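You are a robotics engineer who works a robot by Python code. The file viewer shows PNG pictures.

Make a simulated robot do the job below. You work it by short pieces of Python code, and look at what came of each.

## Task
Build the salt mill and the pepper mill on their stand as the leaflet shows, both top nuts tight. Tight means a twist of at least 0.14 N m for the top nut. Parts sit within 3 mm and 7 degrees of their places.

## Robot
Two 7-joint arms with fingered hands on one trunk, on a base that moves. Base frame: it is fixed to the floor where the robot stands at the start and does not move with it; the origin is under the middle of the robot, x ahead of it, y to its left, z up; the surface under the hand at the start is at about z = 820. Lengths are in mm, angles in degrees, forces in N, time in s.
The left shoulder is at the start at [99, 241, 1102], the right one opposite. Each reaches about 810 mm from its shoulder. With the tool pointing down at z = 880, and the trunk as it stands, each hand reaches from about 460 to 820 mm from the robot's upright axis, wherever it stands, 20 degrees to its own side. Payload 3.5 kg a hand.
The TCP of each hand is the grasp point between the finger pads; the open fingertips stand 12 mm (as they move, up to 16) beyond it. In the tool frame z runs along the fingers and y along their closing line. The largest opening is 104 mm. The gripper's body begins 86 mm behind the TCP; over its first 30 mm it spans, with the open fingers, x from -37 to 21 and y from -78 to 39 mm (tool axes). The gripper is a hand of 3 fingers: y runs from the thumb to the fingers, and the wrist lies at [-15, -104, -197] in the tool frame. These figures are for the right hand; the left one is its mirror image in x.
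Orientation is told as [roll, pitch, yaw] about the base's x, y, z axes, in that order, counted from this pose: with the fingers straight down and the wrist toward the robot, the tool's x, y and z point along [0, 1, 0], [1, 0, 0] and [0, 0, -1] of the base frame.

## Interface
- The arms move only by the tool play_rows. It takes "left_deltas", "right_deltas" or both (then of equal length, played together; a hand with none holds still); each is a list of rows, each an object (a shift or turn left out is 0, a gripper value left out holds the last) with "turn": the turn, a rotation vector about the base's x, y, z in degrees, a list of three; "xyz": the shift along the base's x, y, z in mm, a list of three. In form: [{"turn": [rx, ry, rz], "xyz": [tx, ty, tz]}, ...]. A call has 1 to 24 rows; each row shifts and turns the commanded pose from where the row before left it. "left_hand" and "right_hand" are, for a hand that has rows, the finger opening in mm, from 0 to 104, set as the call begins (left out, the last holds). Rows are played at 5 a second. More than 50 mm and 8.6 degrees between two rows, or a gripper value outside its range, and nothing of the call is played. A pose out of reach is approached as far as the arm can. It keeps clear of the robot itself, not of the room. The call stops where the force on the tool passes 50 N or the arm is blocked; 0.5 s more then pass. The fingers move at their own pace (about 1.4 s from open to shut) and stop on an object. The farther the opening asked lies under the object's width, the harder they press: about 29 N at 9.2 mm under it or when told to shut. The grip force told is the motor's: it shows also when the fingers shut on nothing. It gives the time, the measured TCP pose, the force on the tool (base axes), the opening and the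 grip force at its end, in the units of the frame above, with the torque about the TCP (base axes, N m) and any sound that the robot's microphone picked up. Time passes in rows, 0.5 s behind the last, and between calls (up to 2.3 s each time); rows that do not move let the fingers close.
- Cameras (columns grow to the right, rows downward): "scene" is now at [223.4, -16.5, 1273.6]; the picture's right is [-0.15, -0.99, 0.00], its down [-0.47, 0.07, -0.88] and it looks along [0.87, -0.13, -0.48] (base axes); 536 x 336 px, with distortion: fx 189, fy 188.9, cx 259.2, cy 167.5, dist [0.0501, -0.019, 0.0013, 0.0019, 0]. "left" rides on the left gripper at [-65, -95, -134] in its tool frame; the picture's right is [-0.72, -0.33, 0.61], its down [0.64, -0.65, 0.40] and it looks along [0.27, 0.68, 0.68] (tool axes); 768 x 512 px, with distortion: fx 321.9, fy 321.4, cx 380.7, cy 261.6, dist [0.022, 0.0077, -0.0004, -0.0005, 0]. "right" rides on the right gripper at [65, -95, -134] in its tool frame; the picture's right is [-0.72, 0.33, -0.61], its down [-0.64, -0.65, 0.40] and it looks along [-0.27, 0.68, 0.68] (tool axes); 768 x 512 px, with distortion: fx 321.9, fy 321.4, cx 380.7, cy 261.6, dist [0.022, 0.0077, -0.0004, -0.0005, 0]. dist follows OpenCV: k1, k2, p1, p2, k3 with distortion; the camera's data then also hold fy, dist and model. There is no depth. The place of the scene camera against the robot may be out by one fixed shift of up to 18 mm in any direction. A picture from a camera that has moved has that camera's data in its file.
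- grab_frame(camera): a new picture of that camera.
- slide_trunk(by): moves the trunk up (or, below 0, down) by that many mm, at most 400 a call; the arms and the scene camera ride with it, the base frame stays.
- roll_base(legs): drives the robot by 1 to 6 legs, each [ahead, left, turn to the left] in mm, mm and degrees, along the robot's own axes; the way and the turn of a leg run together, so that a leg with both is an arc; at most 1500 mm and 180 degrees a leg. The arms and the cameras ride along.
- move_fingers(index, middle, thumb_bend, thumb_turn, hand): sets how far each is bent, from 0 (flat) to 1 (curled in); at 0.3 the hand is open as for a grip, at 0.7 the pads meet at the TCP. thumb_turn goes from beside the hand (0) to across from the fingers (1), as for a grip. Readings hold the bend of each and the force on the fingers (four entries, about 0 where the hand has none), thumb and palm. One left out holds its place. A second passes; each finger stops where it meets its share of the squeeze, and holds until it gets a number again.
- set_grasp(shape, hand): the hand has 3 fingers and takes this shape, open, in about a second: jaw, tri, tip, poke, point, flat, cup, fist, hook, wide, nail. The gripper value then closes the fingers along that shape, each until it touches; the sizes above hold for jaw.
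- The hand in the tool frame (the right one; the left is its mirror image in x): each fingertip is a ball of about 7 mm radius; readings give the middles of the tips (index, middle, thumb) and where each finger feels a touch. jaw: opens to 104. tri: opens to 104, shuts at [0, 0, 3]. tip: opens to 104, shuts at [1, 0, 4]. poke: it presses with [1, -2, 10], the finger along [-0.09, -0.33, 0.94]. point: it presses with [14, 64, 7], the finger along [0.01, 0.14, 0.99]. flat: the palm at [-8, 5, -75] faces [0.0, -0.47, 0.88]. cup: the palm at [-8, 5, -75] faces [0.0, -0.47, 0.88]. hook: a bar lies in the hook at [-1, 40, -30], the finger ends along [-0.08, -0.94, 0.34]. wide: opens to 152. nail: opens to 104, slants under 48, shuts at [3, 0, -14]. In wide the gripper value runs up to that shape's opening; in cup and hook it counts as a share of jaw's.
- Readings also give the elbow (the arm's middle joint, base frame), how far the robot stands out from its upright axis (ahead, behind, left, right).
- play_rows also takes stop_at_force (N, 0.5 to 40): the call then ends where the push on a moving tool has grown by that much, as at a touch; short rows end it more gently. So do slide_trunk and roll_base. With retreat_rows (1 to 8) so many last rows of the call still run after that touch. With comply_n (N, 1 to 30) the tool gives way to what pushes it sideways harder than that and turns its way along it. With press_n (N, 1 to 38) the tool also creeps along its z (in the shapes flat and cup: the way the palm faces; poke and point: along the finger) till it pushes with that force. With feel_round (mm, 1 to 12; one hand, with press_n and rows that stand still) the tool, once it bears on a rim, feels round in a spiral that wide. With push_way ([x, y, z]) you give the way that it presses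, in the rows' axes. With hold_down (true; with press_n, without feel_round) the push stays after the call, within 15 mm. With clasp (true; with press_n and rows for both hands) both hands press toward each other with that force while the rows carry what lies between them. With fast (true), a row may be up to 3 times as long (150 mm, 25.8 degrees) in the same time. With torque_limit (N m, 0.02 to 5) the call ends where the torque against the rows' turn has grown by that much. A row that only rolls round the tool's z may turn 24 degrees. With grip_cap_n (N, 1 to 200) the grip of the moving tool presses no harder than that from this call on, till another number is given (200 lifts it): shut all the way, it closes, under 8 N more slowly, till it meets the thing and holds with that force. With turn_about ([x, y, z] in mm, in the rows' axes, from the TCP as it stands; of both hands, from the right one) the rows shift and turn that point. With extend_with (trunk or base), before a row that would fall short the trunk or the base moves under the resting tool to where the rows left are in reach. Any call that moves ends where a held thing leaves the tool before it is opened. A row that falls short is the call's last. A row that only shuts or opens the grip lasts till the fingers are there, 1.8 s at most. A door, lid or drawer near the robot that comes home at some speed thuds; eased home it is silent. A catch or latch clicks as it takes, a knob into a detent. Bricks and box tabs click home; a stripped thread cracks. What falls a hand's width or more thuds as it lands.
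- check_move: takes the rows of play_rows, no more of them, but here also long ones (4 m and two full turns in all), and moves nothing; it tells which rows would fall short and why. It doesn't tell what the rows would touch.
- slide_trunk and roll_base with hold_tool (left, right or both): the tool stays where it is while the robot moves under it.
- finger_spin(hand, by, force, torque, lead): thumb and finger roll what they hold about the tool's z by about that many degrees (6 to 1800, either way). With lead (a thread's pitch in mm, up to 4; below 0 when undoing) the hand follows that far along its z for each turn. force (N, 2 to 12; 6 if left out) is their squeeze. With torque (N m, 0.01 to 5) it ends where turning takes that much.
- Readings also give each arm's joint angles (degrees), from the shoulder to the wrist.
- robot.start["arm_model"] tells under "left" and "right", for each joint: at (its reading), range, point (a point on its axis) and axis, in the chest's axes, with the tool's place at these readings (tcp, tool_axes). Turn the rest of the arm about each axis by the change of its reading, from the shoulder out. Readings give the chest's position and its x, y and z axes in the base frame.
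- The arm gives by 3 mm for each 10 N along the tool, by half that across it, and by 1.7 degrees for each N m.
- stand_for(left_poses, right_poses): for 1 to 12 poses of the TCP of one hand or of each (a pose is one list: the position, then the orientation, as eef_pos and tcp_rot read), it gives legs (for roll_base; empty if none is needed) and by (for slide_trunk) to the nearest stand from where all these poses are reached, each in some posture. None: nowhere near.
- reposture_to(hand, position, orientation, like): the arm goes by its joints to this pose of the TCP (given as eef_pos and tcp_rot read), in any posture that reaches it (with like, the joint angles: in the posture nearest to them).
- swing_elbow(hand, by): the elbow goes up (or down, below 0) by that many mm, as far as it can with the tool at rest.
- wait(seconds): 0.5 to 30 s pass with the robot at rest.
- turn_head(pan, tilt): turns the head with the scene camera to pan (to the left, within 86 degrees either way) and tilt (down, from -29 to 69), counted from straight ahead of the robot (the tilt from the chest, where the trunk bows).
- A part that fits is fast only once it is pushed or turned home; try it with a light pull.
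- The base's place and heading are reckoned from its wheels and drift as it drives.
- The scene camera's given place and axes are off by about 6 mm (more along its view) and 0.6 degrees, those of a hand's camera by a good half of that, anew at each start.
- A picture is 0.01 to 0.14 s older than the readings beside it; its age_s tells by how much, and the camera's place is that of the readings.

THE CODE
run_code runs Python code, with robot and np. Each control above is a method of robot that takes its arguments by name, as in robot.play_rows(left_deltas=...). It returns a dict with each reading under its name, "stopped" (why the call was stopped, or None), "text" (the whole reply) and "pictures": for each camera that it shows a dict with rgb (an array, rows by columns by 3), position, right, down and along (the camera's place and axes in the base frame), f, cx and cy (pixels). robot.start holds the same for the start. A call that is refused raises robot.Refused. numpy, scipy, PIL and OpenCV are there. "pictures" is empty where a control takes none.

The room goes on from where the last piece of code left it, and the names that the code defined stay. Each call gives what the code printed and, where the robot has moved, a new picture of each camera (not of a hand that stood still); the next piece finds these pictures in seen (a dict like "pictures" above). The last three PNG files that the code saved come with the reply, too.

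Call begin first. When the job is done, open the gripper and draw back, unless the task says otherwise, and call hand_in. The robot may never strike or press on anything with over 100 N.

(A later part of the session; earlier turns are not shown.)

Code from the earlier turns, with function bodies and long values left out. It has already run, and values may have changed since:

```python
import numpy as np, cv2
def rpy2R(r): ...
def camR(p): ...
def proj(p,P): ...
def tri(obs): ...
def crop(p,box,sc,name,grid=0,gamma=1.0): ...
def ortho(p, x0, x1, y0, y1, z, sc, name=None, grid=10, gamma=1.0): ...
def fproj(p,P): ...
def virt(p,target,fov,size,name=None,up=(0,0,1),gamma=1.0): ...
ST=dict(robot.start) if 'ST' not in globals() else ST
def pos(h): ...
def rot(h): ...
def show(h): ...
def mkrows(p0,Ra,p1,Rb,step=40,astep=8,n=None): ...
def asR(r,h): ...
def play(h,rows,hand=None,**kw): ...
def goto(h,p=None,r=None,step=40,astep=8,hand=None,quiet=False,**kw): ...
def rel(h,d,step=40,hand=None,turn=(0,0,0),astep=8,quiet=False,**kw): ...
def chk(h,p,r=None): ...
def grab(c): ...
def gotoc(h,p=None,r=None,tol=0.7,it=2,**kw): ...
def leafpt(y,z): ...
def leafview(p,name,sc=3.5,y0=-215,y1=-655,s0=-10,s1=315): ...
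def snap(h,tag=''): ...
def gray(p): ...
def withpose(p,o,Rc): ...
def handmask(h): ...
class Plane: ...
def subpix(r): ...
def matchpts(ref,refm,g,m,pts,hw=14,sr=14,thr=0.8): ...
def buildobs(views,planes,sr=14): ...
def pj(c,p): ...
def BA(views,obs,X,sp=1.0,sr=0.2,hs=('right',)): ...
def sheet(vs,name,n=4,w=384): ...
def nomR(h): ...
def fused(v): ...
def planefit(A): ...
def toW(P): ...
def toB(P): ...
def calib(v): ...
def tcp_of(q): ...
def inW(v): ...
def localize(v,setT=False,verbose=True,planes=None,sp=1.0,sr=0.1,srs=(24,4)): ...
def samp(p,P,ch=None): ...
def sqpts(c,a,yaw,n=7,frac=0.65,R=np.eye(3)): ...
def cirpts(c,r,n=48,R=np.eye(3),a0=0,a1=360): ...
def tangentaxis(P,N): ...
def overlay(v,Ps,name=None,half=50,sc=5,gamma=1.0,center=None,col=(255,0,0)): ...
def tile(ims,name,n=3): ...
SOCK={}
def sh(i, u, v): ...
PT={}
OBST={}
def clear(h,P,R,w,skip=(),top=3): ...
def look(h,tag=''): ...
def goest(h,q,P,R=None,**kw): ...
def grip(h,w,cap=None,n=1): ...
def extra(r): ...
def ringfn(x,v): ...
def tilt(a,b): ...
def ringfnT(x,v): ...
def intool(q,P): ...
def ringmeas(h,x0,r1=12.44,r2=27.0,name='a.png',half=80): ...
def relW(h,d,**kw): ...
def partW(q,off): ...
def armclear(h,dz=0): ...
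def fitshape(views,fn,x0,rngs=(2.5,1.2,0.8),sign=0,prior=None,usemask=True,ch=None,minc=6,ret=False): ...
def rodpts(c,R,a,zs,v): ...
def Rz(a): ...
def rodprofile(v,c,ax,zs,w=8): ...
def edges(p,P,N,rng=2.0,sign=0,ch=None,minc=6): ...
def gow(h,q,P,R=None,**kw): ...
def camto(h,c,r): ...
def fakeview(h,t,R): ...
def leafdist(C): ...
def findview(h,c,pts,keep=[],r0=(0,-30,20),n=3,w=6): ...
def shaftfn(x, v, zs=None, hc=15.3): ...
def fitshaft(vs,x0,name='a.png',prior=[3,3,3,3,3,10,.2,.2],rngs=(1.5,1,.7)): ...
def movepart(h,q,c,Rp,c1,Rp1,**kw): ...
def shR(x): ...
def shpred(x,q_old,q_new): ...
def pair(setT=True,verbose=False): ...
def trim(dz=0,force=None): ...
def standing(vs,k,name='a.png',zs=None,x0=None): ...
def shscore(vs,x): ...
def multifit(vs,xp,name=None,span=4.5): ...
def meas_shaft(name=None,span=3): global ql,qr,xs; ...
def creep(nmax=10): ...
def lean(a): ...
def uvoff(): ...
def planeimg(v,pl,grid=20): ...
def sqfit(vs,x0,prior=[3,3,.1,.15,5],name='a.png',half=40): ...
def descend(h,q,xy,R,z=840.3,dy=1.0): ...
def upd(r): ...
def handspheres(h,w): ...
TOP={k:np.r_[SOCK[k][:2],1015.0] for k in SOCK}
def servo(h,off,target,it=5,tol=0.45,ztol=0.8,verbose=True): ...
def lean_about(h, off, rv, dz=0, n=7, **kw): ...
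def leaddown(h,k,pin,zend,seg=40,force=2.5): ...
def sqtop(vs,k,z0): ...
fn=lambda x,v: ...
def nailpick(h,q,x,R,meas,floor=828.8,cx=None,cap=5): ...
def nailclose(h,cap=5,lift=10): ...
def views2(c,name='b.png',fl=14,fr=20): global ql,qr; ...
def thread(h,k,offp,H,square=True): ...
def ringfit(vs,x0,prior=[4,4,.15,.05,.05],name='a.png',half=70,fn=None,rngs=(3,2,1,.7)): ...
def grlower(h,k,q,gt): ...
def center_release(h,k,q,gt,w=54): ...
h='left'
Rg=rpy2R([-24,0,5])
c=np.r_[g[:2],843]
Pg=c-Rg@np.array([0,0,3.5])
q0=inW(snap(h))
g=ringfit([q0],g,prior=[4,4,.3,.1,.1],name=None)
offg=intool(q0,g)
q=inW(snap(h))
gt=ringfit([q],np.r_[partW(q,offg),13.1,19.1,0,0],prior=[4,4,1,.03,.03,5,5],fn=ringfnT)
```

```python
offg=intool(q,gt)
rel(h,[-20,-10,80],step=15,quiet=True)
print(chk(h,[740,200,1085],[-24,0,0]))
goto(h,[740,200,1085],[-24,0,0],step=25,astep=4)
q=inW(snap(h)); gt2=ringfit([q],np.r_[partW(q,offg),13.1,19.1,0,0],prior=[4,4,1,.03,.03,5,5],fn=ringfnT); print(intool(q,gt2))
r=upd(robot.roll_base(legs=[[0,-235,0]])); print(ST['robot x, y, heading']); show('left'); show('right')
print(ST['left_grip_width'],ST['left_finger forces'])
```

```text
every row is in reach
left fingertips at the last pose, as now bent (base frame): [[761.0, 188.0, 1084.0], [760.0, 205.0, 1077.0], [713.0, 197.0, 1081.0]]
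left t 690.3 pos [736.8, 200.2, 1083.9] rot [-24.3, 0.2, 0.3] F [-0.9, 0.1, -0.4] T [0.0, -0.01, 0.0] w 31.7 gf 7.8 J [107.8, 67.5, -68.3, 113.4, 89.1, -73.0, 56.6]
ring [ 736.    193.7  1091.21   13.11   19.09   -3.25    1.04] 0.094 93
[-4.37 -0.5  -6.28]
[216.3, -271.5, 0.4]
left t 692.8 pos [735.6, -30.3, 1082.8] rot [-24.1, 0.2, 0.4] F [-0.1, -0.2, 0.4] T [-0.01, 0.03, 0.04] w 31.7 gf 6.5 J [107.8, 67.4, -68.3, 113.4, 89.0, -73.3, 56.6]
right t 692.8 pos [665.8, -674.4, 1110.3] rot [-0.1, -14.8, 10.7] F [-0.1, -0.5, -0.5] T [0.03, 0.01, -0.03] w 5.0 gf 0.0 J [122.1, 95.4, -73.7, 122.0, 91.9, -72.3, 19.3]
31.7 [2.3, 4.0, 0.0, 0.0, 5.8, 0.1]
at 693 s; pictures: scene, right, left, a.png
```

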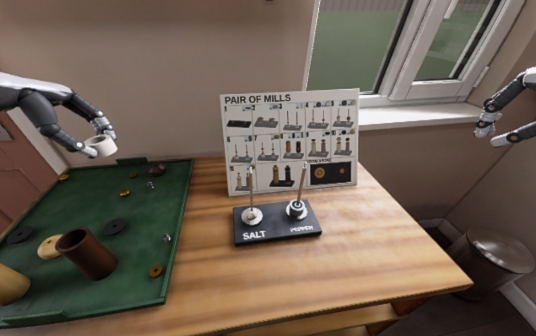

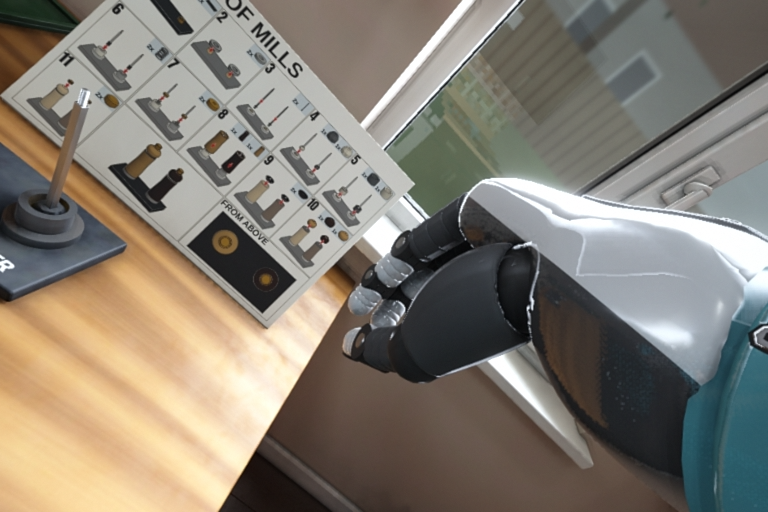

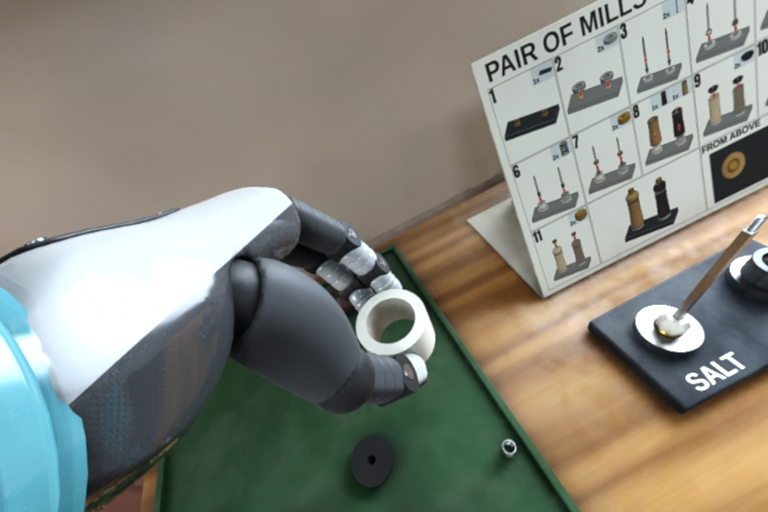

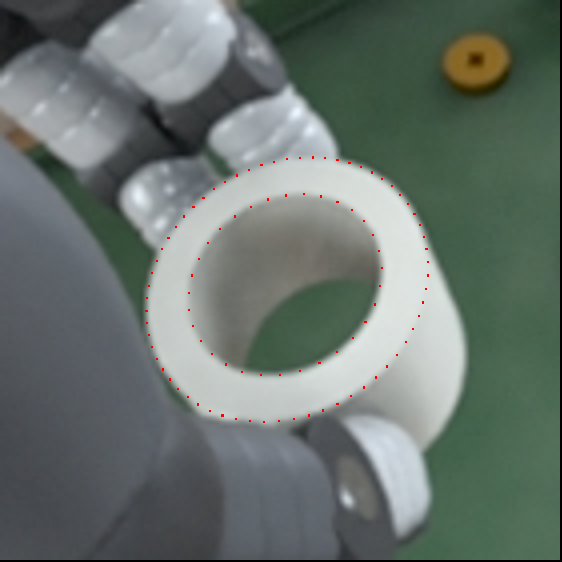

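```python
q=localize(snap(h),setT=True,sp=5,sr=1); q=localize(snap(h),setT=True)
gt=ringfit([q],np.r_[partW(q,offg),13.1,19.1,0,0],prior=[4,4,1,.03,.03,5,5],fn=ringfnT,name=None); offg=intool(q,gt); print(offg)
print(chk(h,toB(np.r_[SOCK['salt'][:2],1060]),[-22,0,0]))
movepart(h,q,gt[:3],tilt(gt[5]*.8,gt[6]*.8),np.r_[SOCK['salt'][:2],1075],np.eye(3),step=20,astep=2)
q=servo(h,offg,np.r_[SOCK['salt'][:2],1058],tol=1,ztol=2)
gt=ringfit([q],np.r_[partW(q,offg),13.1,19.1,0,0],prior=[4,4,1,.03,.03,5,5],fn=ringfnT); offg=intool(q,gt); print(offg)
print(armclear(h), armclear(h,-170)); show(h)
```

```text
loc left n 222 med 0.07 d [ 1.57  2.17  0.16  0.04 -0.01 -0.12]
loc left n 222 med 0.08 d [-0.02 -0.07 -0.06  0.04 -0.01  0.  ]
ring [ 734.79  -35.38 1091.01   13.11   19.1    -2.32    0.61] 0.102 93
[-5.31 -1.   -6.45]
every row is in reach
left fingertips at the last pose, as now bent (base frame): [[759.0, -303.0, 1060.0], [758.0, -287.0, 1053.0], [711.0, -294.0, 1057.0]]
err [ -0.98   0.93 -16.27] rot [-22.22  -0.31   0.13] True
err [ 0.33 -0.51 -1.47] rot [-22.22  -0.29   0.13] True
ring [ 733.8  -295.05 1059.33   13.07   19.12   -0.35   -0.09] 0.112 93
[-5.28 -0.92 -6.31]
([(177, 'bodyD'), (195, 'bodyL')], array([ 588.81,   65.94, 1165.15])) ([(73, 'bodyD'), (90, 'shS')], array([ 588.81,   65.94, 1063.15]))
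left t 699.4 pos [736.0, -291.0, 1051.8] rot [-22.2, -0.2, 0.4] F [0.0, 0.3, -0.6] T [0.01, -0.03, 0.01] w 31.6 gf 7.1 J [111.1, 24.5, -77.9, 109.8, 66.4, -80.3, 94.4]
at 699 s; pictures: scene, left, a.png
```

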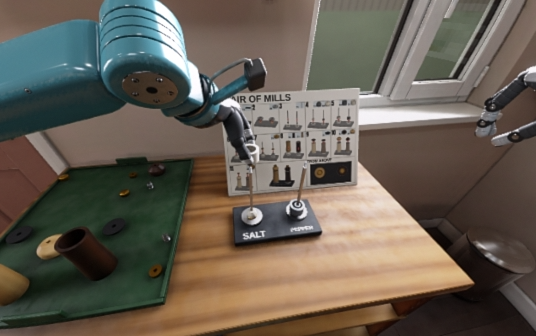

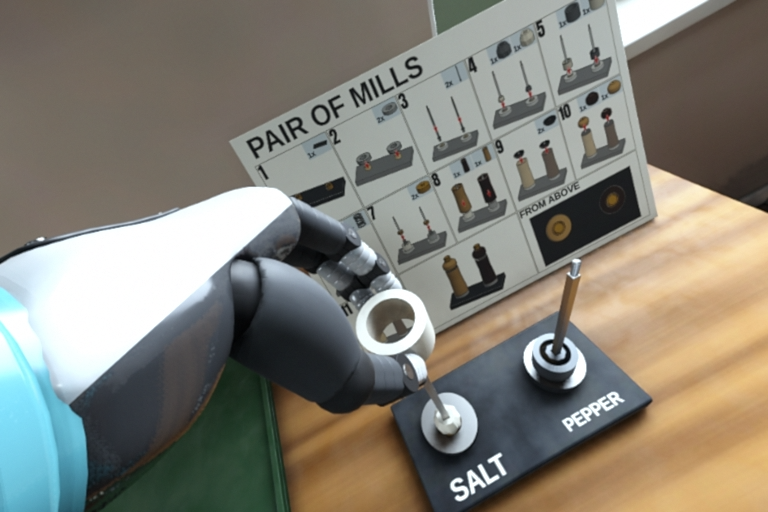

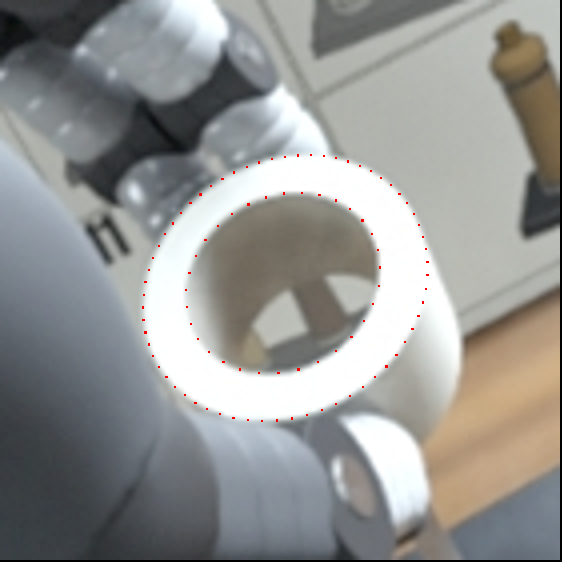

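```python
p0,Rt=tcp_of(q)
for dz in (-60,-100,-140,-180): print(dz,clear(h,p0+[0,0,dz],Rt,38,skip=('stS',),top=4))
ok=leaddown(h,'salt',offg,965,seg=30,force=2.5); print(ok)
q=localize(snap(h),verbose=False); gt=ringfit([q],np.r_[partW(q,offg),13.1,19.1,0,0],prior=[4,4,1,.03,.03,5,5],fn=ringfnT); print(intool(q,gt),ST[h+'_finger forces'],ST[h+'_touch'])
```

```text
-60 [(12.8, 'shS', 12), (102.5, 'shP', 6), (120.5, 'ringS', 0), (142.0, 'stP', 6)]
-100 [(12.8, 'shS', 12), (80.5, 'ringS', 0), (102.5, 'shP', 6), (114.1, 'stP', 6)]
-140 [(12.8, 'shS', 12), (40.5, 'ringS', 0), (94.5, 'stP', 6), (96.1, 'ringP', 6)]
-180 [(0.6, 'ringS', 0), (12.8, 'shS', 12), (81.7, 'ringP', 6), (88.5, 'stP', 6)]
pin [  -0.26    0.48 1059.37] [0.1, 0.4, -1.0] True
pin [  -0.11   -1.13 1029.68] [0.9, -0.8, -0.5] True
pin [ -0.64   0.7  999.92] [-0.3, 1.7, -0.5] True
pin [  1.25  -0.48 969.19] [0.0, 0.1, -0.8] True
pin [  0.1   -0.02 964.98] [0.2, 0.2, -0.3] True
True
ring [ 734.78 -295.39  964.78   13.11   19.09   -0.48   -0.32] 0.097 91
[-5.   -0.24 -6.14] [2.4, 3.7, 0.0, 0.0, 6.3, 0.0] [[-8.5, 18.6, 2.8], [7.3, 17.3, 4.2], [-0.1, -19.0, 2.6]]
at 709 s; pictures: scene, left, a.png
```

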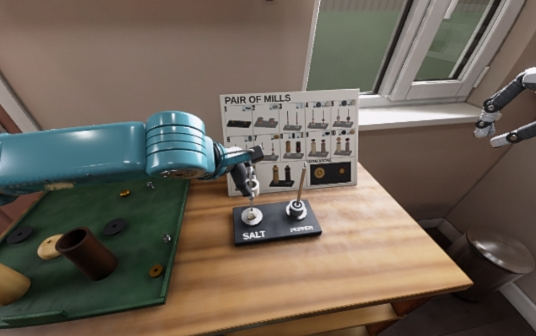

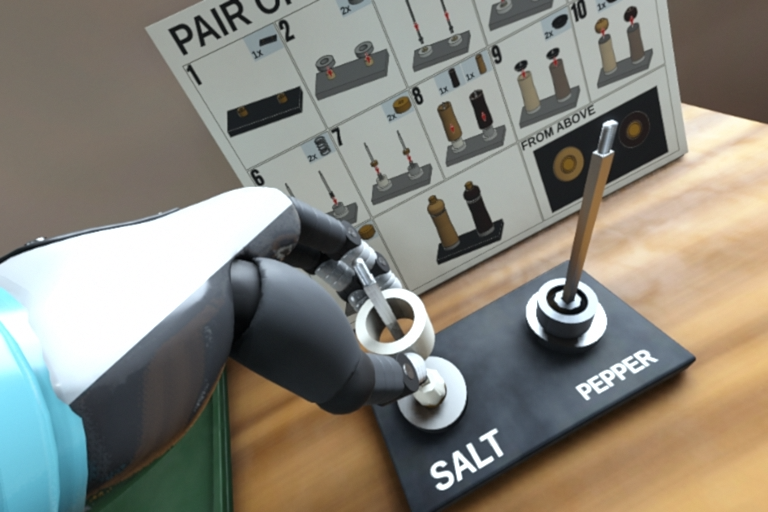

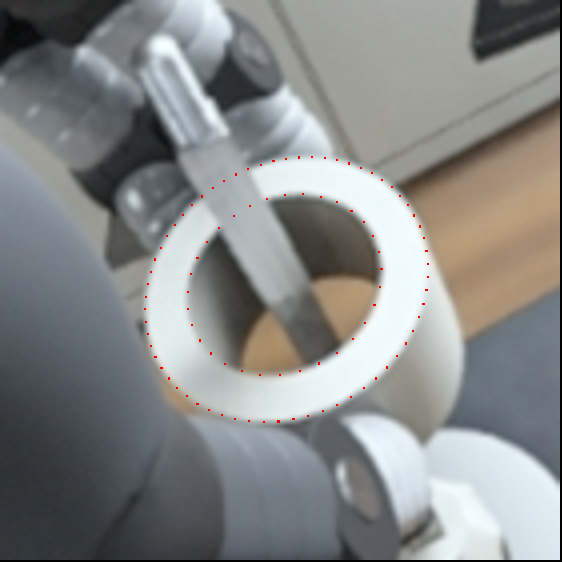

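```python
offg=intool(q,gt)
ok=leaddown(h,'salt',offg,905,seg=20,force=2.5); print(ok)
if ok:
    q=localize(snap(h),verbose=False); gt=ringfit([q],np.r_[partW(q,offg),13.1,19.1,0,0],prior=[4,4,1,.03,.03,5,5],fn=ringfnT)
    q,gt=grlower(h,'salt',q,gt); print(gt[:2]-SOCK['salt'][:2])
```

```text
pin [  0.77   0.16 964.81] [0.4, -0.6, -0.6] True
pin [  0.13   0.3  944.98] [-0.3, -1.1, -0.2] True
pin [ -0.57  -0.2  927.12] [-0.8, -0.5, 0.5] True
pin [ -0.28   0.45 906.05] [0.4, 0.4, -0.4] True
pin [  0.32   0.43 904.82] [-1.4, 0.3, -0.5] True
True
ring [ 734.67 -294.79  904.82   13.1    19.1    -1.46   -0.34] 0.106 93
err [-0.26  2.24 -3.13] rot [-21.13   0.15   0.13] True
err [-0.8  -0.95  1.05] rot [-21.12   0.14   0.16] True
err [0.31 0.06 0.18] rot [-21.13   0.13   0.14] True
ring [ 733.52 -295.6   895.16   13.09   19.02   -0.38    0.03] 0.107 92
left t 724.7 pos [735.2, -289.5, 867.4] rot [-21.2, 0.0, 0.4] F [-0.6, -0.6, 0.6] T [-0.02, -0.01, -0.02] w 32.2 gf 7.5 J [92.3, 25.3, -92.2, 112.3, 40.7, -69.7, 102.7]
ring [ 733.66 -294.9   876.7    13.09   19.02    0.15   -0.45] 0.098 91
[-0.1, -0.2, 0.8] [[-8.5, 18.6, 2.3], [6.9, 16.9, 5.2], [-0.1, -18.8, 2.1]]
[-0.38  0.63]
at 725 s; pictures: scene, left, a.png
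```

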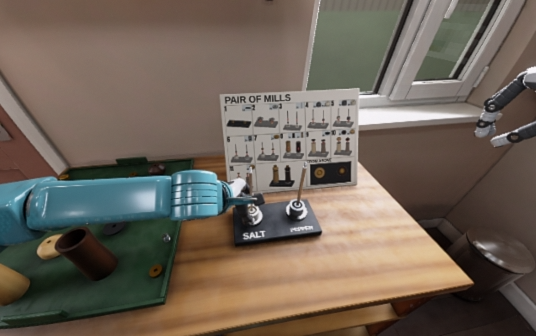

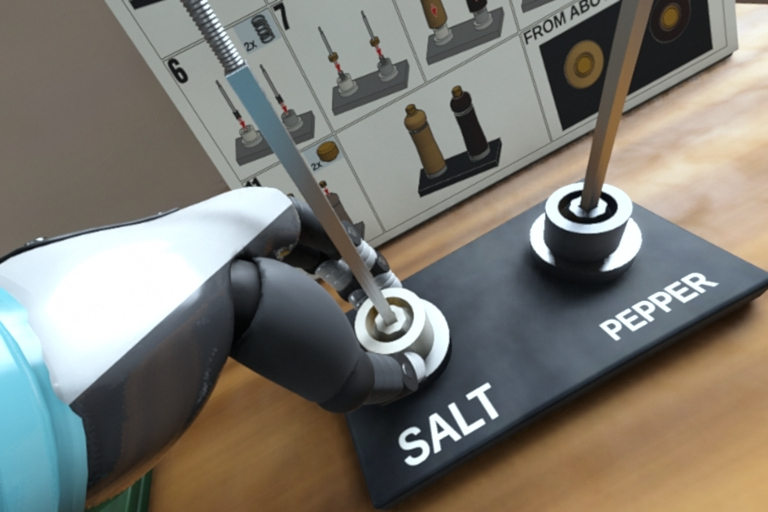

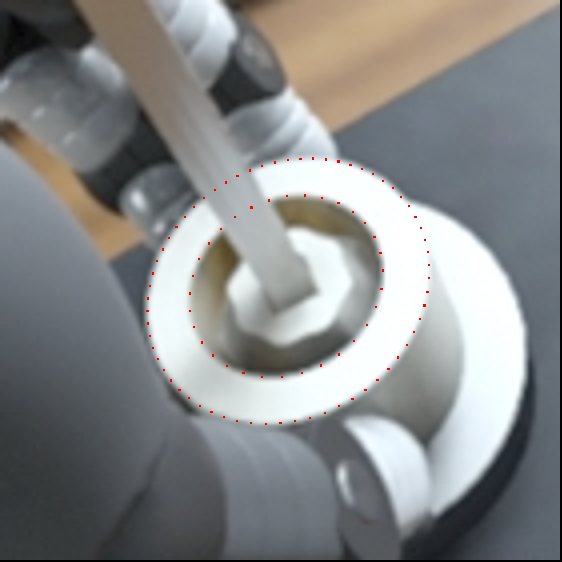

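```python
center_release(h,'salt',q,gt); OBST.pop('grW',None); OBST['stS']=(734,-295.5,19,877); show(h)
```

```text
ring [ 733.64 -294.89  876.75   13.09   19.01    0.11   -0.5 ] 0.119 92
ring [ 734.3  -294.87  877.02   13.08   19.03    0.14   -0.37] 0.141 92
ring [ 733.34 -295.83  876.84   13.08   19.01    0.03   -0.35] 0.117 92
grip 53.1 gf 0.0 ff [0.0, 0.1, 0.1, 0.0, 0.0, 0.1] F [0.6, 0.1, 0.2] [[-8.6, 34.5, 3.4], [9.1, 34.4, 3.1], [0.3, -34.7, 3.2]]
ring [ 733.37 -295.82  876.74   13.08   19.05] 0.117 66
final off [-0.68 -0.29]
left t 738.4 pos [734.3, -288.7, 1048.8] rot [-21.2, 0.1, 0.4] F [0.4, 0.1, 0.0] T [-0.02, 0.0, -0.03] w 53.1 gf 0.0 J [111.3, 24.3, -78.3, 109.7, 66.9, -81.0, 94.1]
left t 738.4 pos [734.3, -288.7, 1048.8] rot [-21.2, 0.1, 0.4] F [0.4, 0.1, 0.0] T [-0.02, 0.0, -0.03] w 53.1 gf 0.0 J [111.3, 24.3, -78.3, 109.7, 66.9, -81.0, 94.1]
at 738 s; pictures: scene, left, a.png
```

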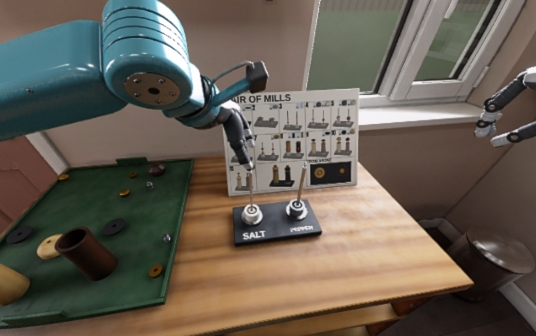

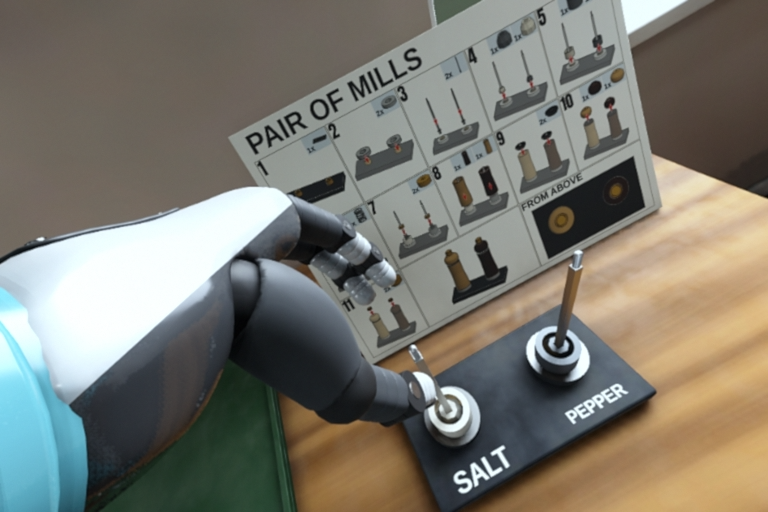

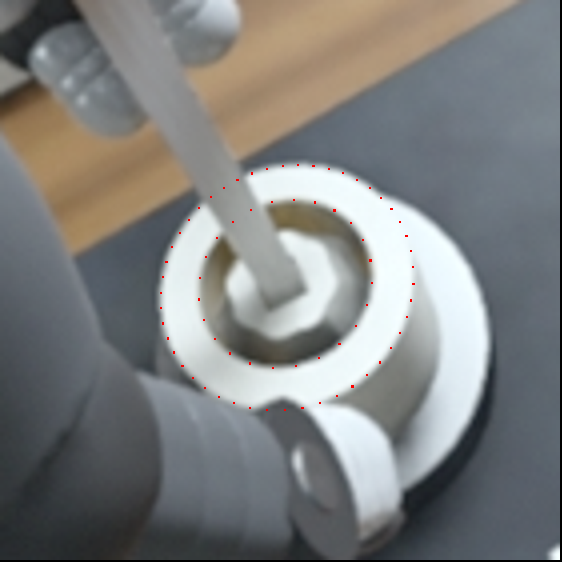

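```python
rel(h,[0,30,25],quiet=True)
upd(robot.set_grasp(shape='nail',hand=h)); grip(h,26,n=2)
x=PT['sprA']
for ya in (-30,-20,-10,0,10):
    R=rpy2R([0,0,ya]); print(ya,clear(h,np.r_[x[:2],822],R,26,skip=('sprA',)),chk(h,toB(np.r_[x[:2],822]),[0,0,ya]))
q=inW(snap(h)); gow(h,q,np.r_[x[:2],1000],rpy2R([0,0,0]),step=25,astep=5); show(h); print(armclear(h),armclear(h,-178))
```

```text
grip 26.0 gf 0.0 ff [0.0, 0.1, 0.0, 0.0, 0.0, 0.0] F [0.0, -0.1, -0.2] [[-1.7, 20.1, -14.3], [8.4, -3.8, -46.1], [-2.9, -20.7, -15.2]]
-30 [(8.7, 'bodyD', 17), (18.8, 'washA', 10), (105.0, 'discA', 6)] every row is in reach
left fingertips at the last pose, as now bent (base frame): [[717.0, -95.0, 834.0], [702.0, -74.0, 867.0], [682.0, -75.0, 835.0]]
-20 [(13.3, 'washA', 10), (17.5, 'bodyD', 17), (104.1, 'discA', 6)] every row is in reach
left fingertips at the last pose, as now bent (base frame): [[719.0, -92.0, 834.0], [700.0, -74.0, 867.0], [681.0, -78.0, 835.0]]
-10 [(10.0, 'washA', 10), (27.7, 'bodyD', 17), (102.9, 'discA', 7)] every row is in reach
left fingertips at the last pose, as now bent (base frame): [[721.0, -89.0, 834.0], [699.0, -74.0, 867.0], [680.0, -82.0, 835.0]]
0 [(9.5, 'washA', 10), (38.6, 'bodyD', 17), (97.8, 'discA', 7)] every row is in reach
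left fingertips at the last pose, as now bent (base frame): [[721.0, -85.0, 834.0], [697.0, -75.0, 867.0], [680.0, -85.0, 835.0]]
10 [(12.1, 'washA', 10), (49.8, 'bodyD', 17), (93.0, 'discA', 7)] every row is in reach
left fingertips at the last pose, as now bent (base frame): [[721.0, -82.0, 834.0], [696.0, -75.0, 867.0], [681.0, -89.0, 835.0]]
left t 745.2 pos [701.8, -82.8, 998.9] rot [0.1, -0.2, 0.0] F [-0.7, 0.0, 0.3] T [-0.02, 0.0, 0.01] w 25.6 gf 0.1 J [110.7, 53.5, -82.1, 128.9, 67.5, -88.5, 74.2]
([(174, 'bodyL'), (192, 'bodyD')], array([ 506.62,  192.41, 1151.02])) ([(48, 'bodyD'), (72, 'bodyL')], array([ 506.62,  192.41, 1044.22]))
at 745 s; pictures: scene, left
```

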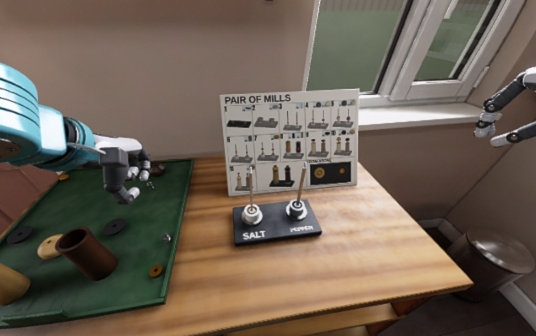

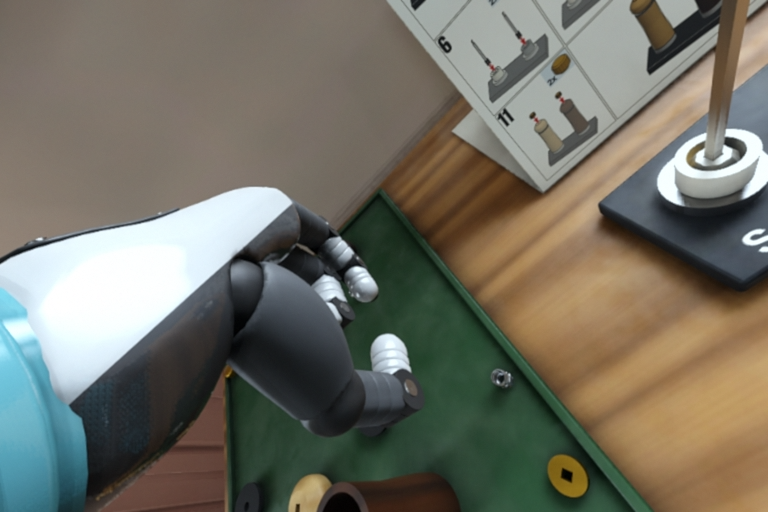

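```python
R=rpy2R([0,0,8])
q=localize(snap(h),setT=True,verbose=True)
gow(h,q,np.r_[x[:2],900],R,step=15,stop_at_force=4); print(armclear(h))
qa=inW(snap(h))
gow(h,qa,np.r_[x[:2],860],R,step=10,stop_at_force=3); print(armclear(h))
qb=inW(snap(h))
tile([virt(v,np.r_[x[:2],839],14,(600,600),gamma=0.8)['rgb'] for v in (qa,qb)],'b.png',2); show(h)
```

```text
loc left n 43 med 0.05 d [ 0.53  0.32 -0.2   0.07 -0.03  0.01]
([(117, 'bodyD'), (127, 'bodyL')], array([ 518.2 ,  182.31, 1106.95]))
([(85, 'bodyD'), (105, 'bodyL')], array([ 521.61,  185.59, 1087.15]))
left t 753.1 pos [700.5, -81.5, 859.9] rot [0.0, 0.3, 8.3] F [0.8, -0.5, 0.4] T [0.04, 0.0, -0.02] w 25.6 gf 0.0 J [95.3, 51.4, -95.0, 130.2, 43.1, -84.4, 90.9]
at 753 s; pictures: scene, left, b.png
```

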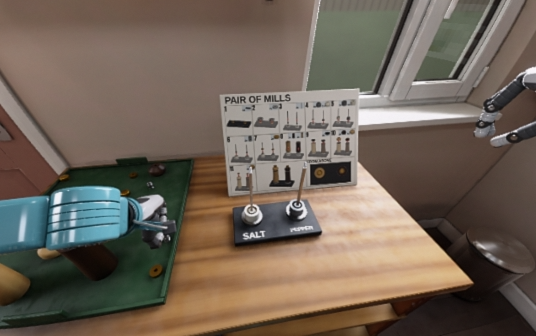

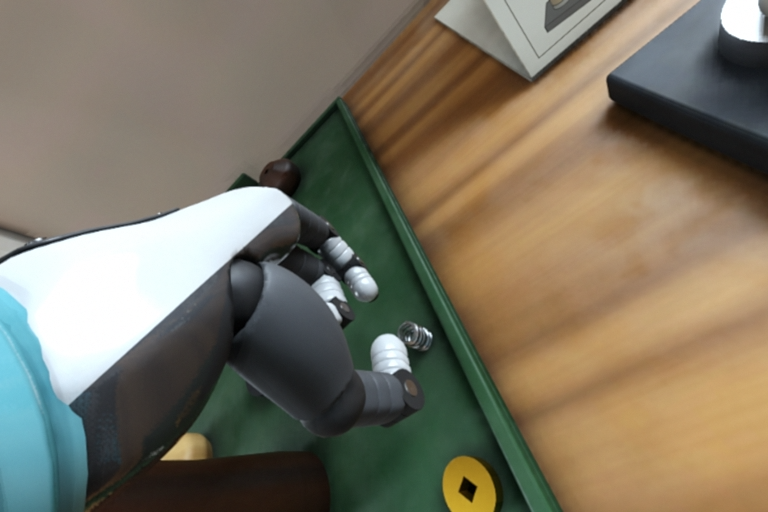

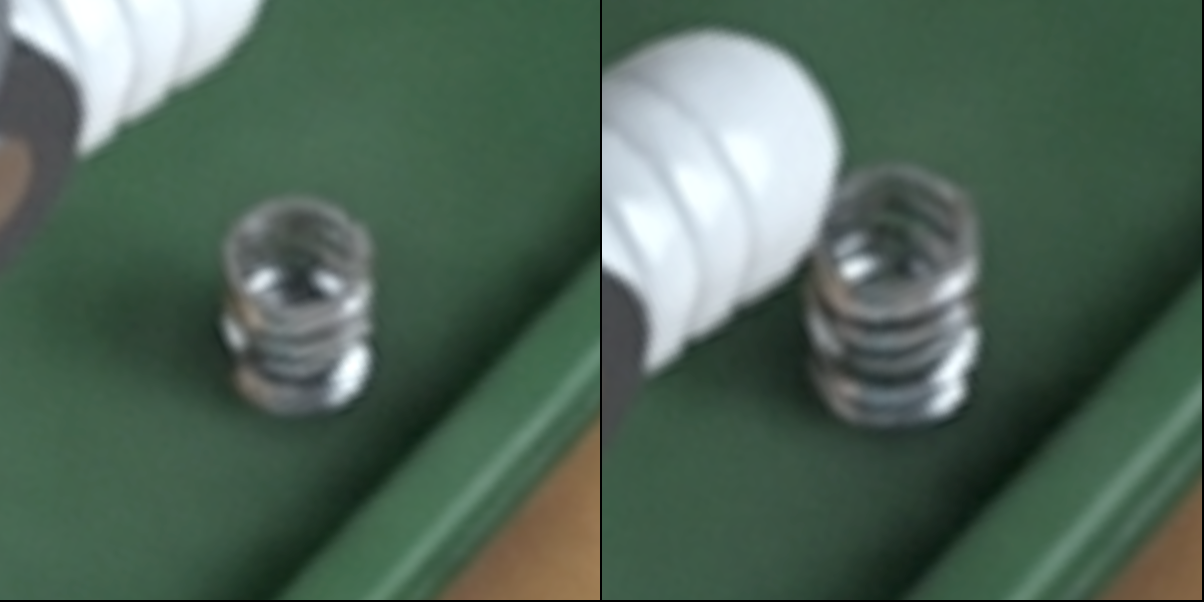

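```python
keep=[(x_,y_,r_+15,z_) for k_,(x_,y_,r_,z_) in OBST.items()]
for hz in (120,140,160):
    o=findview(h,np.r_[x[:2],829+hz],[np.r_[x[:2],835]],keep=keep,r0=(0,-30,0),n=3,w=26)
    for a in o: print(hz,a, str(chk(h,toB(a[4]),a[3]))[:40])
```

```text
160 (np.float64(12.104296099307192), np.float32(15.28), np.float64(0.54), [30, 20, -80], array([ 833.3 , -122.52,  878.69])) every row is in reach
left fingertips at
160 (np.float64(5.537623650278984), np.float32(15.28), np.float64(0.33), [30, 20, -70], array([837.59, -98.85, 878.69])) every row is in reach
left fingertips at
160 (np.float64(1.105072103327167), np.float32(15.28), np.float64(0.17), [30, 20, -60], array([837.71, -74.79, 878.69])) every row is in reach
left fingertips at
at 753 s; pictures: scene
```

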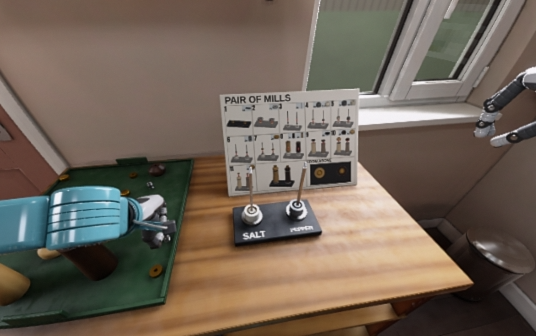

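```python
cam=np.array([-65,-95,-134.]); Pv=np.r_[x[:2],0]-R@cam; Pv[2]=862
print(Pv,clear(h,Pv,R,26))
rel(h,[0,0,15],quiet=True); q=inW(snap(h)); gow(h,q,Pv+[0,0,13],R,step=12,stop_at_force=3); q=inW(snap(h)); gow(h,q,Pv,R,step=8,stop_at_force=3)
qc=inW(snap(h)); print(qc['position'])
tile([virt(qc,np.r_[x[:2],833],10,(700,700),up=(1,0,0),gamma=0.7)['rgb']],'b.png',1)
```

```text
[785.21  -8.57 862.  ] [(37.9, 'bodyD', 17), (50.2, 'discA', 9), (62.7, 'sprB', 1)]
[702.78 -87.55 997.45]
at 761 s; pictures: scene, left, b.png
```

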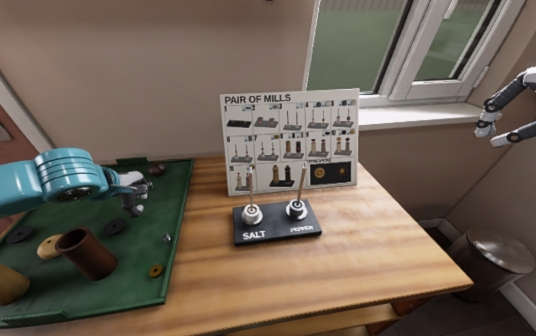

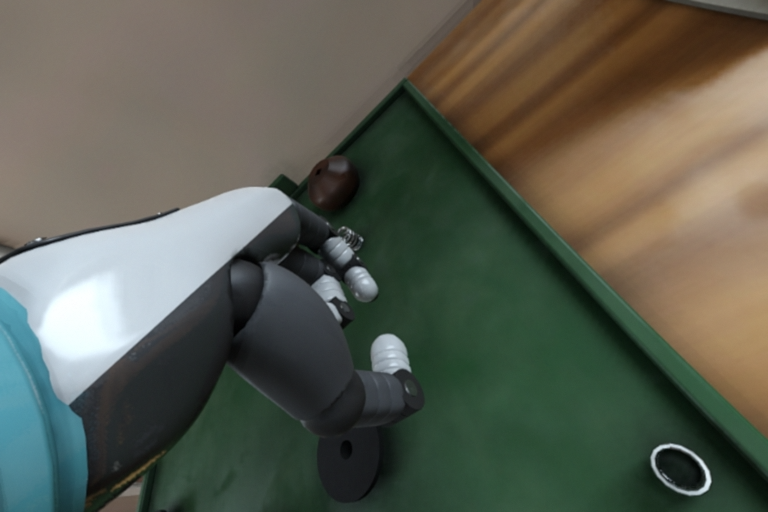

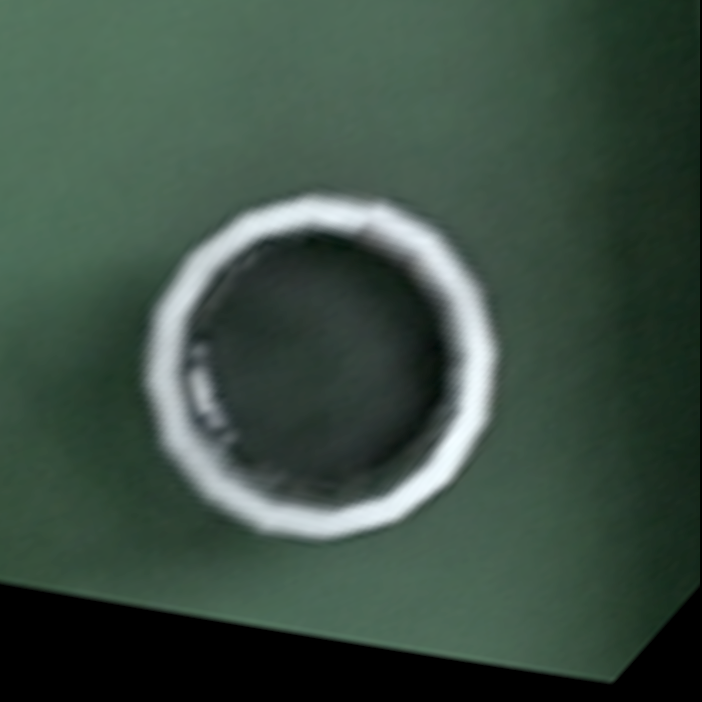

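```python
s1=ringfit([qc],[699.6,-85.2,845,5.2,6.55],prior=[3,3,.1,.3,.3],half=40,name=None)
def sprpts(c,Rp=np.eye(3),H=16,r=6.5): return np.vstack([cirpts(np.array(c),r,24,Rp)[0],cirpts(np.array(c)-H*Rp[:,2],r,24,Rp)[0]])
tile([overlay(v,[sprpts(s1[:3])],half=35,sc=8,gamma=0.7) for v in (qa,qb,qc)],'a.png',3)
```

```text
ring [699.71 -85.16 845.     5.41   6.47] 0.182 71
at 761 s; pictures: a.png
```

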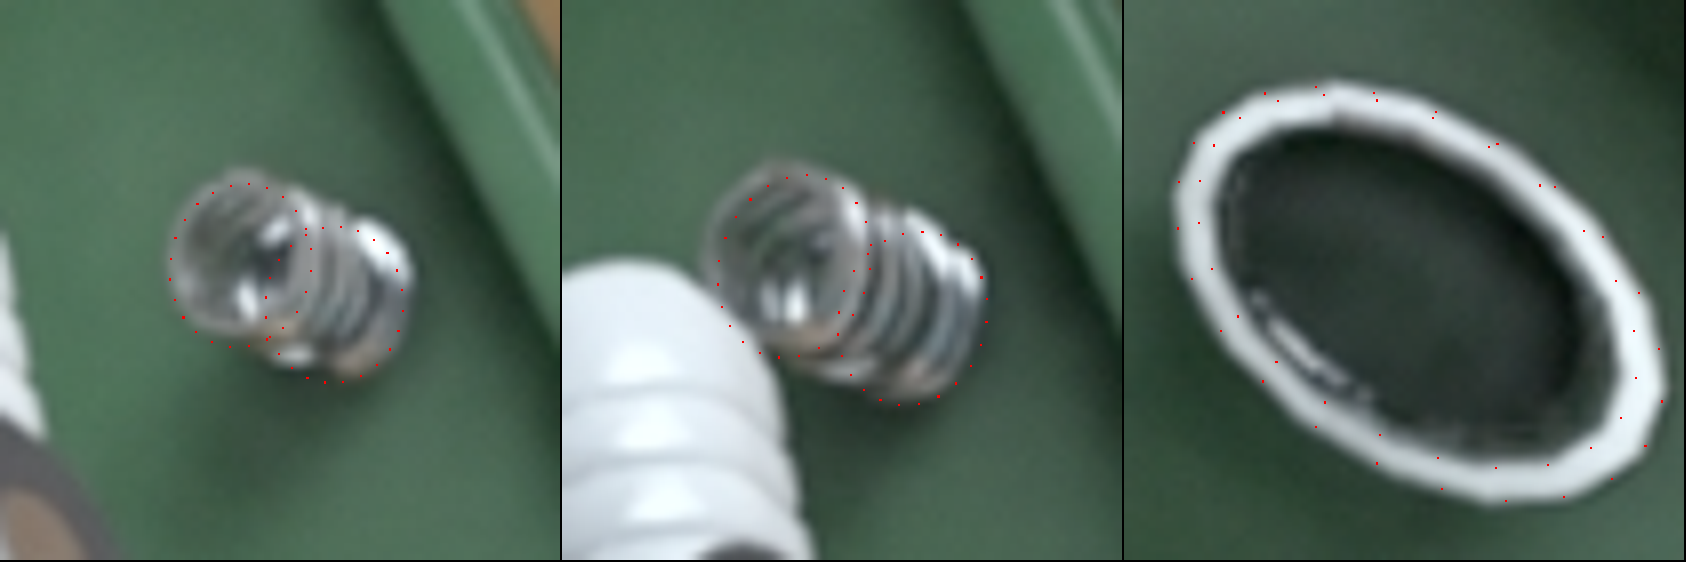

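```python
from scipy.spatial import ConvexHull
from scipy.ndimage import map_coordinates, gaussian_filter
def hullpts(v,c,Rp,H,r,n=60):
    a=np.linspace(0,2*np.pi,40,endpoint=False); C=np.c_[r*np.cos(a),r*np.sin(a),0*a]
    P=np.vstack([C,C-[0,0,H]])@Rp.T+c; uv=np.array(proj(v,P))
    if uv.shape[0]==2 and uv.shape[1]!=2: uv=uv.T
    hv=uv[ConvexHull(uv).vertices]; hv=np.vstack([hv,hv[:1]]); s=np.r_[0,np.cumsum(np.linalg.norm(np.diff(hv,axis=0),axis=1))]
    t=np.linspace(0,s[-1],n,endpoint=False); p=np.c_[np.interp(t,s,hv[:,0]),np.interp(t,s,hv[:,1])]
    d=np.roll(p,-1,0)-np.roll(p,1,0); nn=np.c_[d[:,1],-d[:,0]]; nn/=np.linalg.norm(nn,axis=1)[:,None]
    return p,nn
def greenmap(v):
    im=gaussian_filter(v['rgb'].astype(float),(0.6,0.6,0)); g=(im[...,1]-im[...,0])/(im.sum(2)/3+10)
    return np.clip(g/0.35,0,1)
def silfit(v,x,H=16.3,r=6.6,rng=2.5,Rp=np.eye(3),name='a.png',gm=None):
    G=greenmap(v) if gm is None else gm; x=np.array(x,float)[:3]
    def sc(c):
        p,nn=hullpts(v,c,Rp,H,r); o=map_coordinates(G,(p+1.5*nn)[:,::-1].T,order=1); i=map_coordinates(G,(p-1.5*nn)[:,::-1].T,order=1)
        return np.clip(o-i,-0.2,1).mean()
    for rg,st in ((rng,0.5),(0.5,0.125)):
        g=np.arange(-rg,rg+1e-6,st); S=[(sc(x+[a,b,0]),a,b) for a in g for b in g]; s,a,b=max(S); x=x+[a,b,0]
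    if name: tile([overlay(v,[sprpts(x,Rp,H,r)],half=35,sc=8,gamma=0.7)],name,1)
    print('sil',x,round(s,2)); return x
for v in (qa,qb): silfit(v,[699.7,-85.2,845.1],name=None)
x=np.array([699.7,-85.0,845.1])
rel(h,[0,0,12],quiet=True); q=inW(snap(h)); gow(h,q,np.r_[x[:2],872],R,step=12,stop_at_force=3); q=inW(snap(h))
q,x=nailpick(h,q,x,R,lambda q,x:silfit(q,x))
```

```text
sil [700.2  -85.83 845.1 ] 0.61
sil [700.58 -85.08 845.1 ] 0.43
sil [701.33 -85.   845.1 ] 0.37
tool [-1.02  2.74 -2.35]
sil [701.83 -83.38 845.1 ] 0.31
tool [ -2.26   1.45 -19.26]
[0.1, 0.7, 2.1] [[-5.7, 15.9, -6.6], None, None]
sil [701.83 -84.25 845.1 ] 0.29
down tool [ -2.87  -0.17 -23.77] -7.466382928820622
at 774 s; pictures: scene, left, a.png
```

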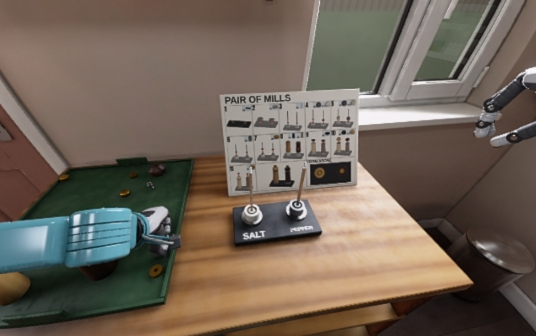

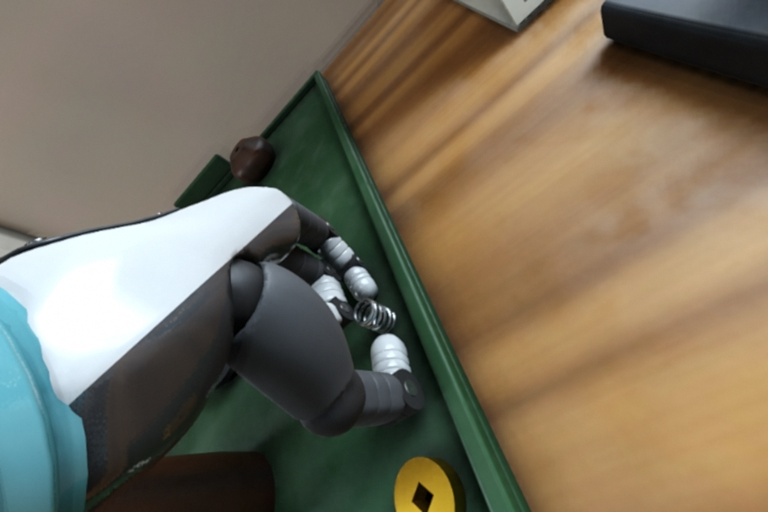

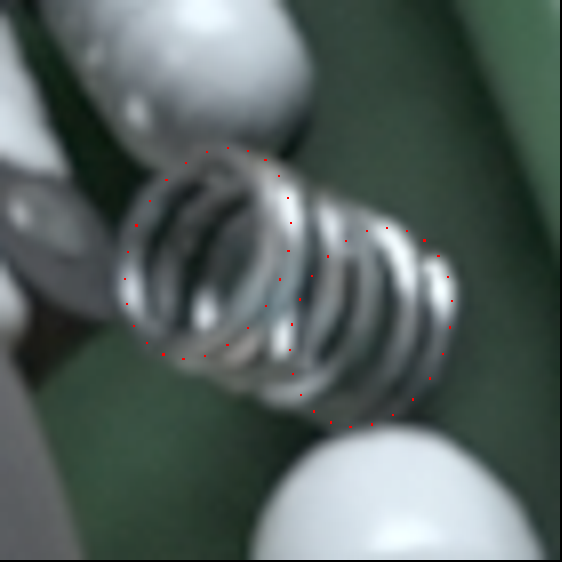

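```python
relW(h,-0.9*R[:,0]+[0,0,2.5],quiet=True)
q=inW(snap(h)); x=silfit(q,x,name=None); print(intool(q,x),ST[h+'_force'])
grip(h,0,cap=4,n=4); print(ST.get(h+'_touch'))
q0=inW(snap(h)); x=silfit(q0,x,name=None,rng=1.5); offs=intool(q0,x); print(offs)
rel(h,[0,0,20],step=5,quiet=True); print(ST[h+'_grip_width'],ST[h+'_finger forces'],ST.get(h+'_touch'))
q=inW(snap(h))
tile([overlay(v,[sprpts(partW(v,offs))],half=35,sc=8,gamma=0.7) for v in (q0,q)],'a.png',2)
```

```text
sil [701.45 -84.88 845.1 ] 0.31
[ -3.37   0.53 -22.61] [-0.5, 0.1, 1.1]
grip 8.8 gf 3.9 ff [4.0, 0.0, 0.1, 0.0, 3.9, 0.0] F [0.5, 1.5, -0.1] [[-3.3, 10.0, -14.1], [8.2, -2.4, -54.0], [-3.1, -14.1, -15.1]]
[[-4.3, 5.1, -13.8], None, [-4.8, -7.8, -15.3]]
sil [702.58 -84.25 845.1 ] 0.19
[ -2.85   1.7  -22.82]
8.9 [4.1, 0.0, 0.0, 0.0, 4.0, 0.1] [[-4.3, 4.9, -14.2], None, [-5.9, -8.7, -15.4]]
at 779 s; pictures: scene, left, a.png
```

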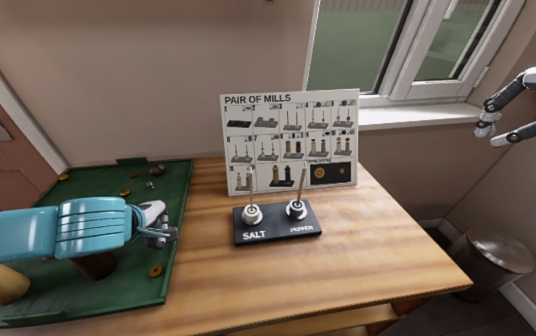

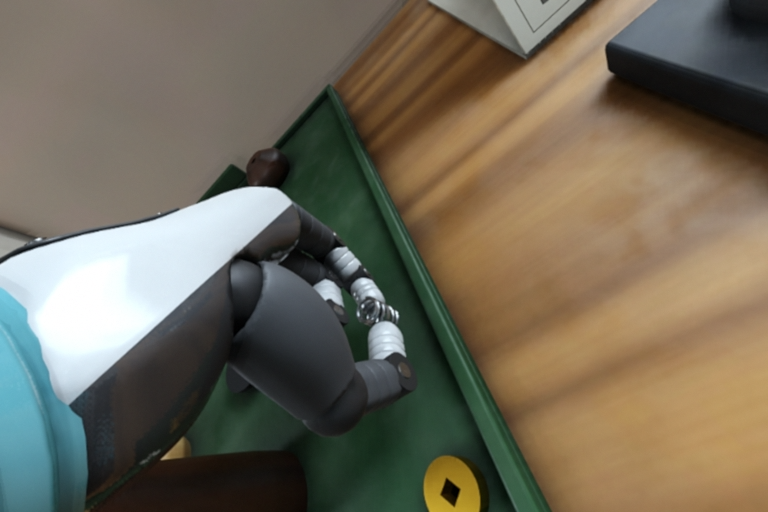

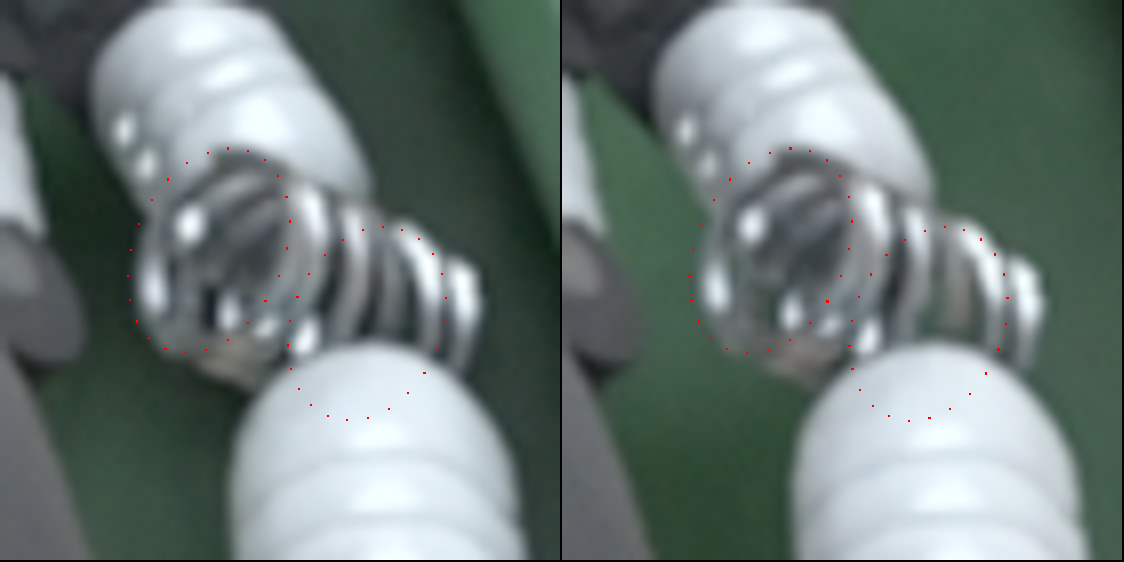

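```python
OBST.pop('sprA',None)
offs=np.array([-4.2,-1.0,-22.8])
rel(h,[0,0,190],step=20,quiet=True); q=localize(snap(h),setT=True)
R=rpy2R([0,0,5])
gow(h,q,TOP['salt']+[0,0,45]-R@offs,R,step=20,astep=3); show(h)
keep=[(734,-295.5,60,1200),(741.5,-415.2,25,1016)]
for c in ([680,-440,1085],[660,-430,1080],[700,-470,1090],[720,-480,1100]):
    o=findview('right',np.array(c,float),[TOP['salt']+[0,0,30],TOP['salt']-[0,0,30]],keep=keep,r0=(0,-40,20),n=2)
    for a in o: print(c,a,str(chk('right',toB(a[4]),a[3]))[:30])
```

```text
loc left n 43 med 0.07 d [-0.12 -0.18 -0.28  0.05  0.01 -0.01]
left t 784.4 pos [733.6, -290.3, 1037.8] rot [-0.1, 0.1, 5.5] F [-0.2, 0.3, -0.1] T [-0.01, -0.01, -0.03] w 8.8 gf 3.5 J [116.2, 9.8, -83.2, 98.0, 68.1, -98.7, 89.9]
[680, -440, 1085] (np.float64(68.92851497172323), np.float32(63.984997), np.float64(0.35), [15, -30, 30], array([ 825.93, -386.47, 1006.57])) every row is in reach
right fi
[680, -440, 1085] (np.float64(64.8283882465828), np.float32(82.13), np.float64(0.32), [30, -30, 20], array([ 820.83, -376.29, 1004.87])) every row is in reach
right fi
[660, -430, 1080] (np.float64(68.34241432591345), np.float32(91.680115), np.float64(0.35), [0, -30, 40], array([ 813.35, -383.69, 1011.8 ])) every row is in reach
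right fi
[660, -430, 1080] (np.float64(68.32865168539325), np.float32(71.62508), np.float64(0.43), [-15, -30, 50], array([ 820.94, -386.44, 1029.86])) every row is in reach
right fi
[700, -470, 1090] (np.float64(66.30225185625041), np.float32(73.534996), np.float64(0.33), [15, -30, 40], array([ 834.42, -391.94, 1011.57])) every row is in reach
right fi
[700, -470, 1090] (np.float64(64.6832769857176), np.float32(75.44508), np.float64(0.39), [30, -10, 30], array([ 795.84, -401.16,  961.99])) every row is in reach
right fi
[720, -480, 1100] (np.float64(65.58215339021199), np.float32(60.164997), np.float64(0.41), [30, -10, 30], array([ 815.84, -411.16,  971.99])) every row is in reach
right fi
[720, -480, 1100] (np.float64(62.77572213231487), np.float32(61.12), np.float64(0.45), [45, 0, 20], array([ 790.95, -401.81,  961.56])) every row is in reach
right fi
at 784 s; pictures: scene, left
```

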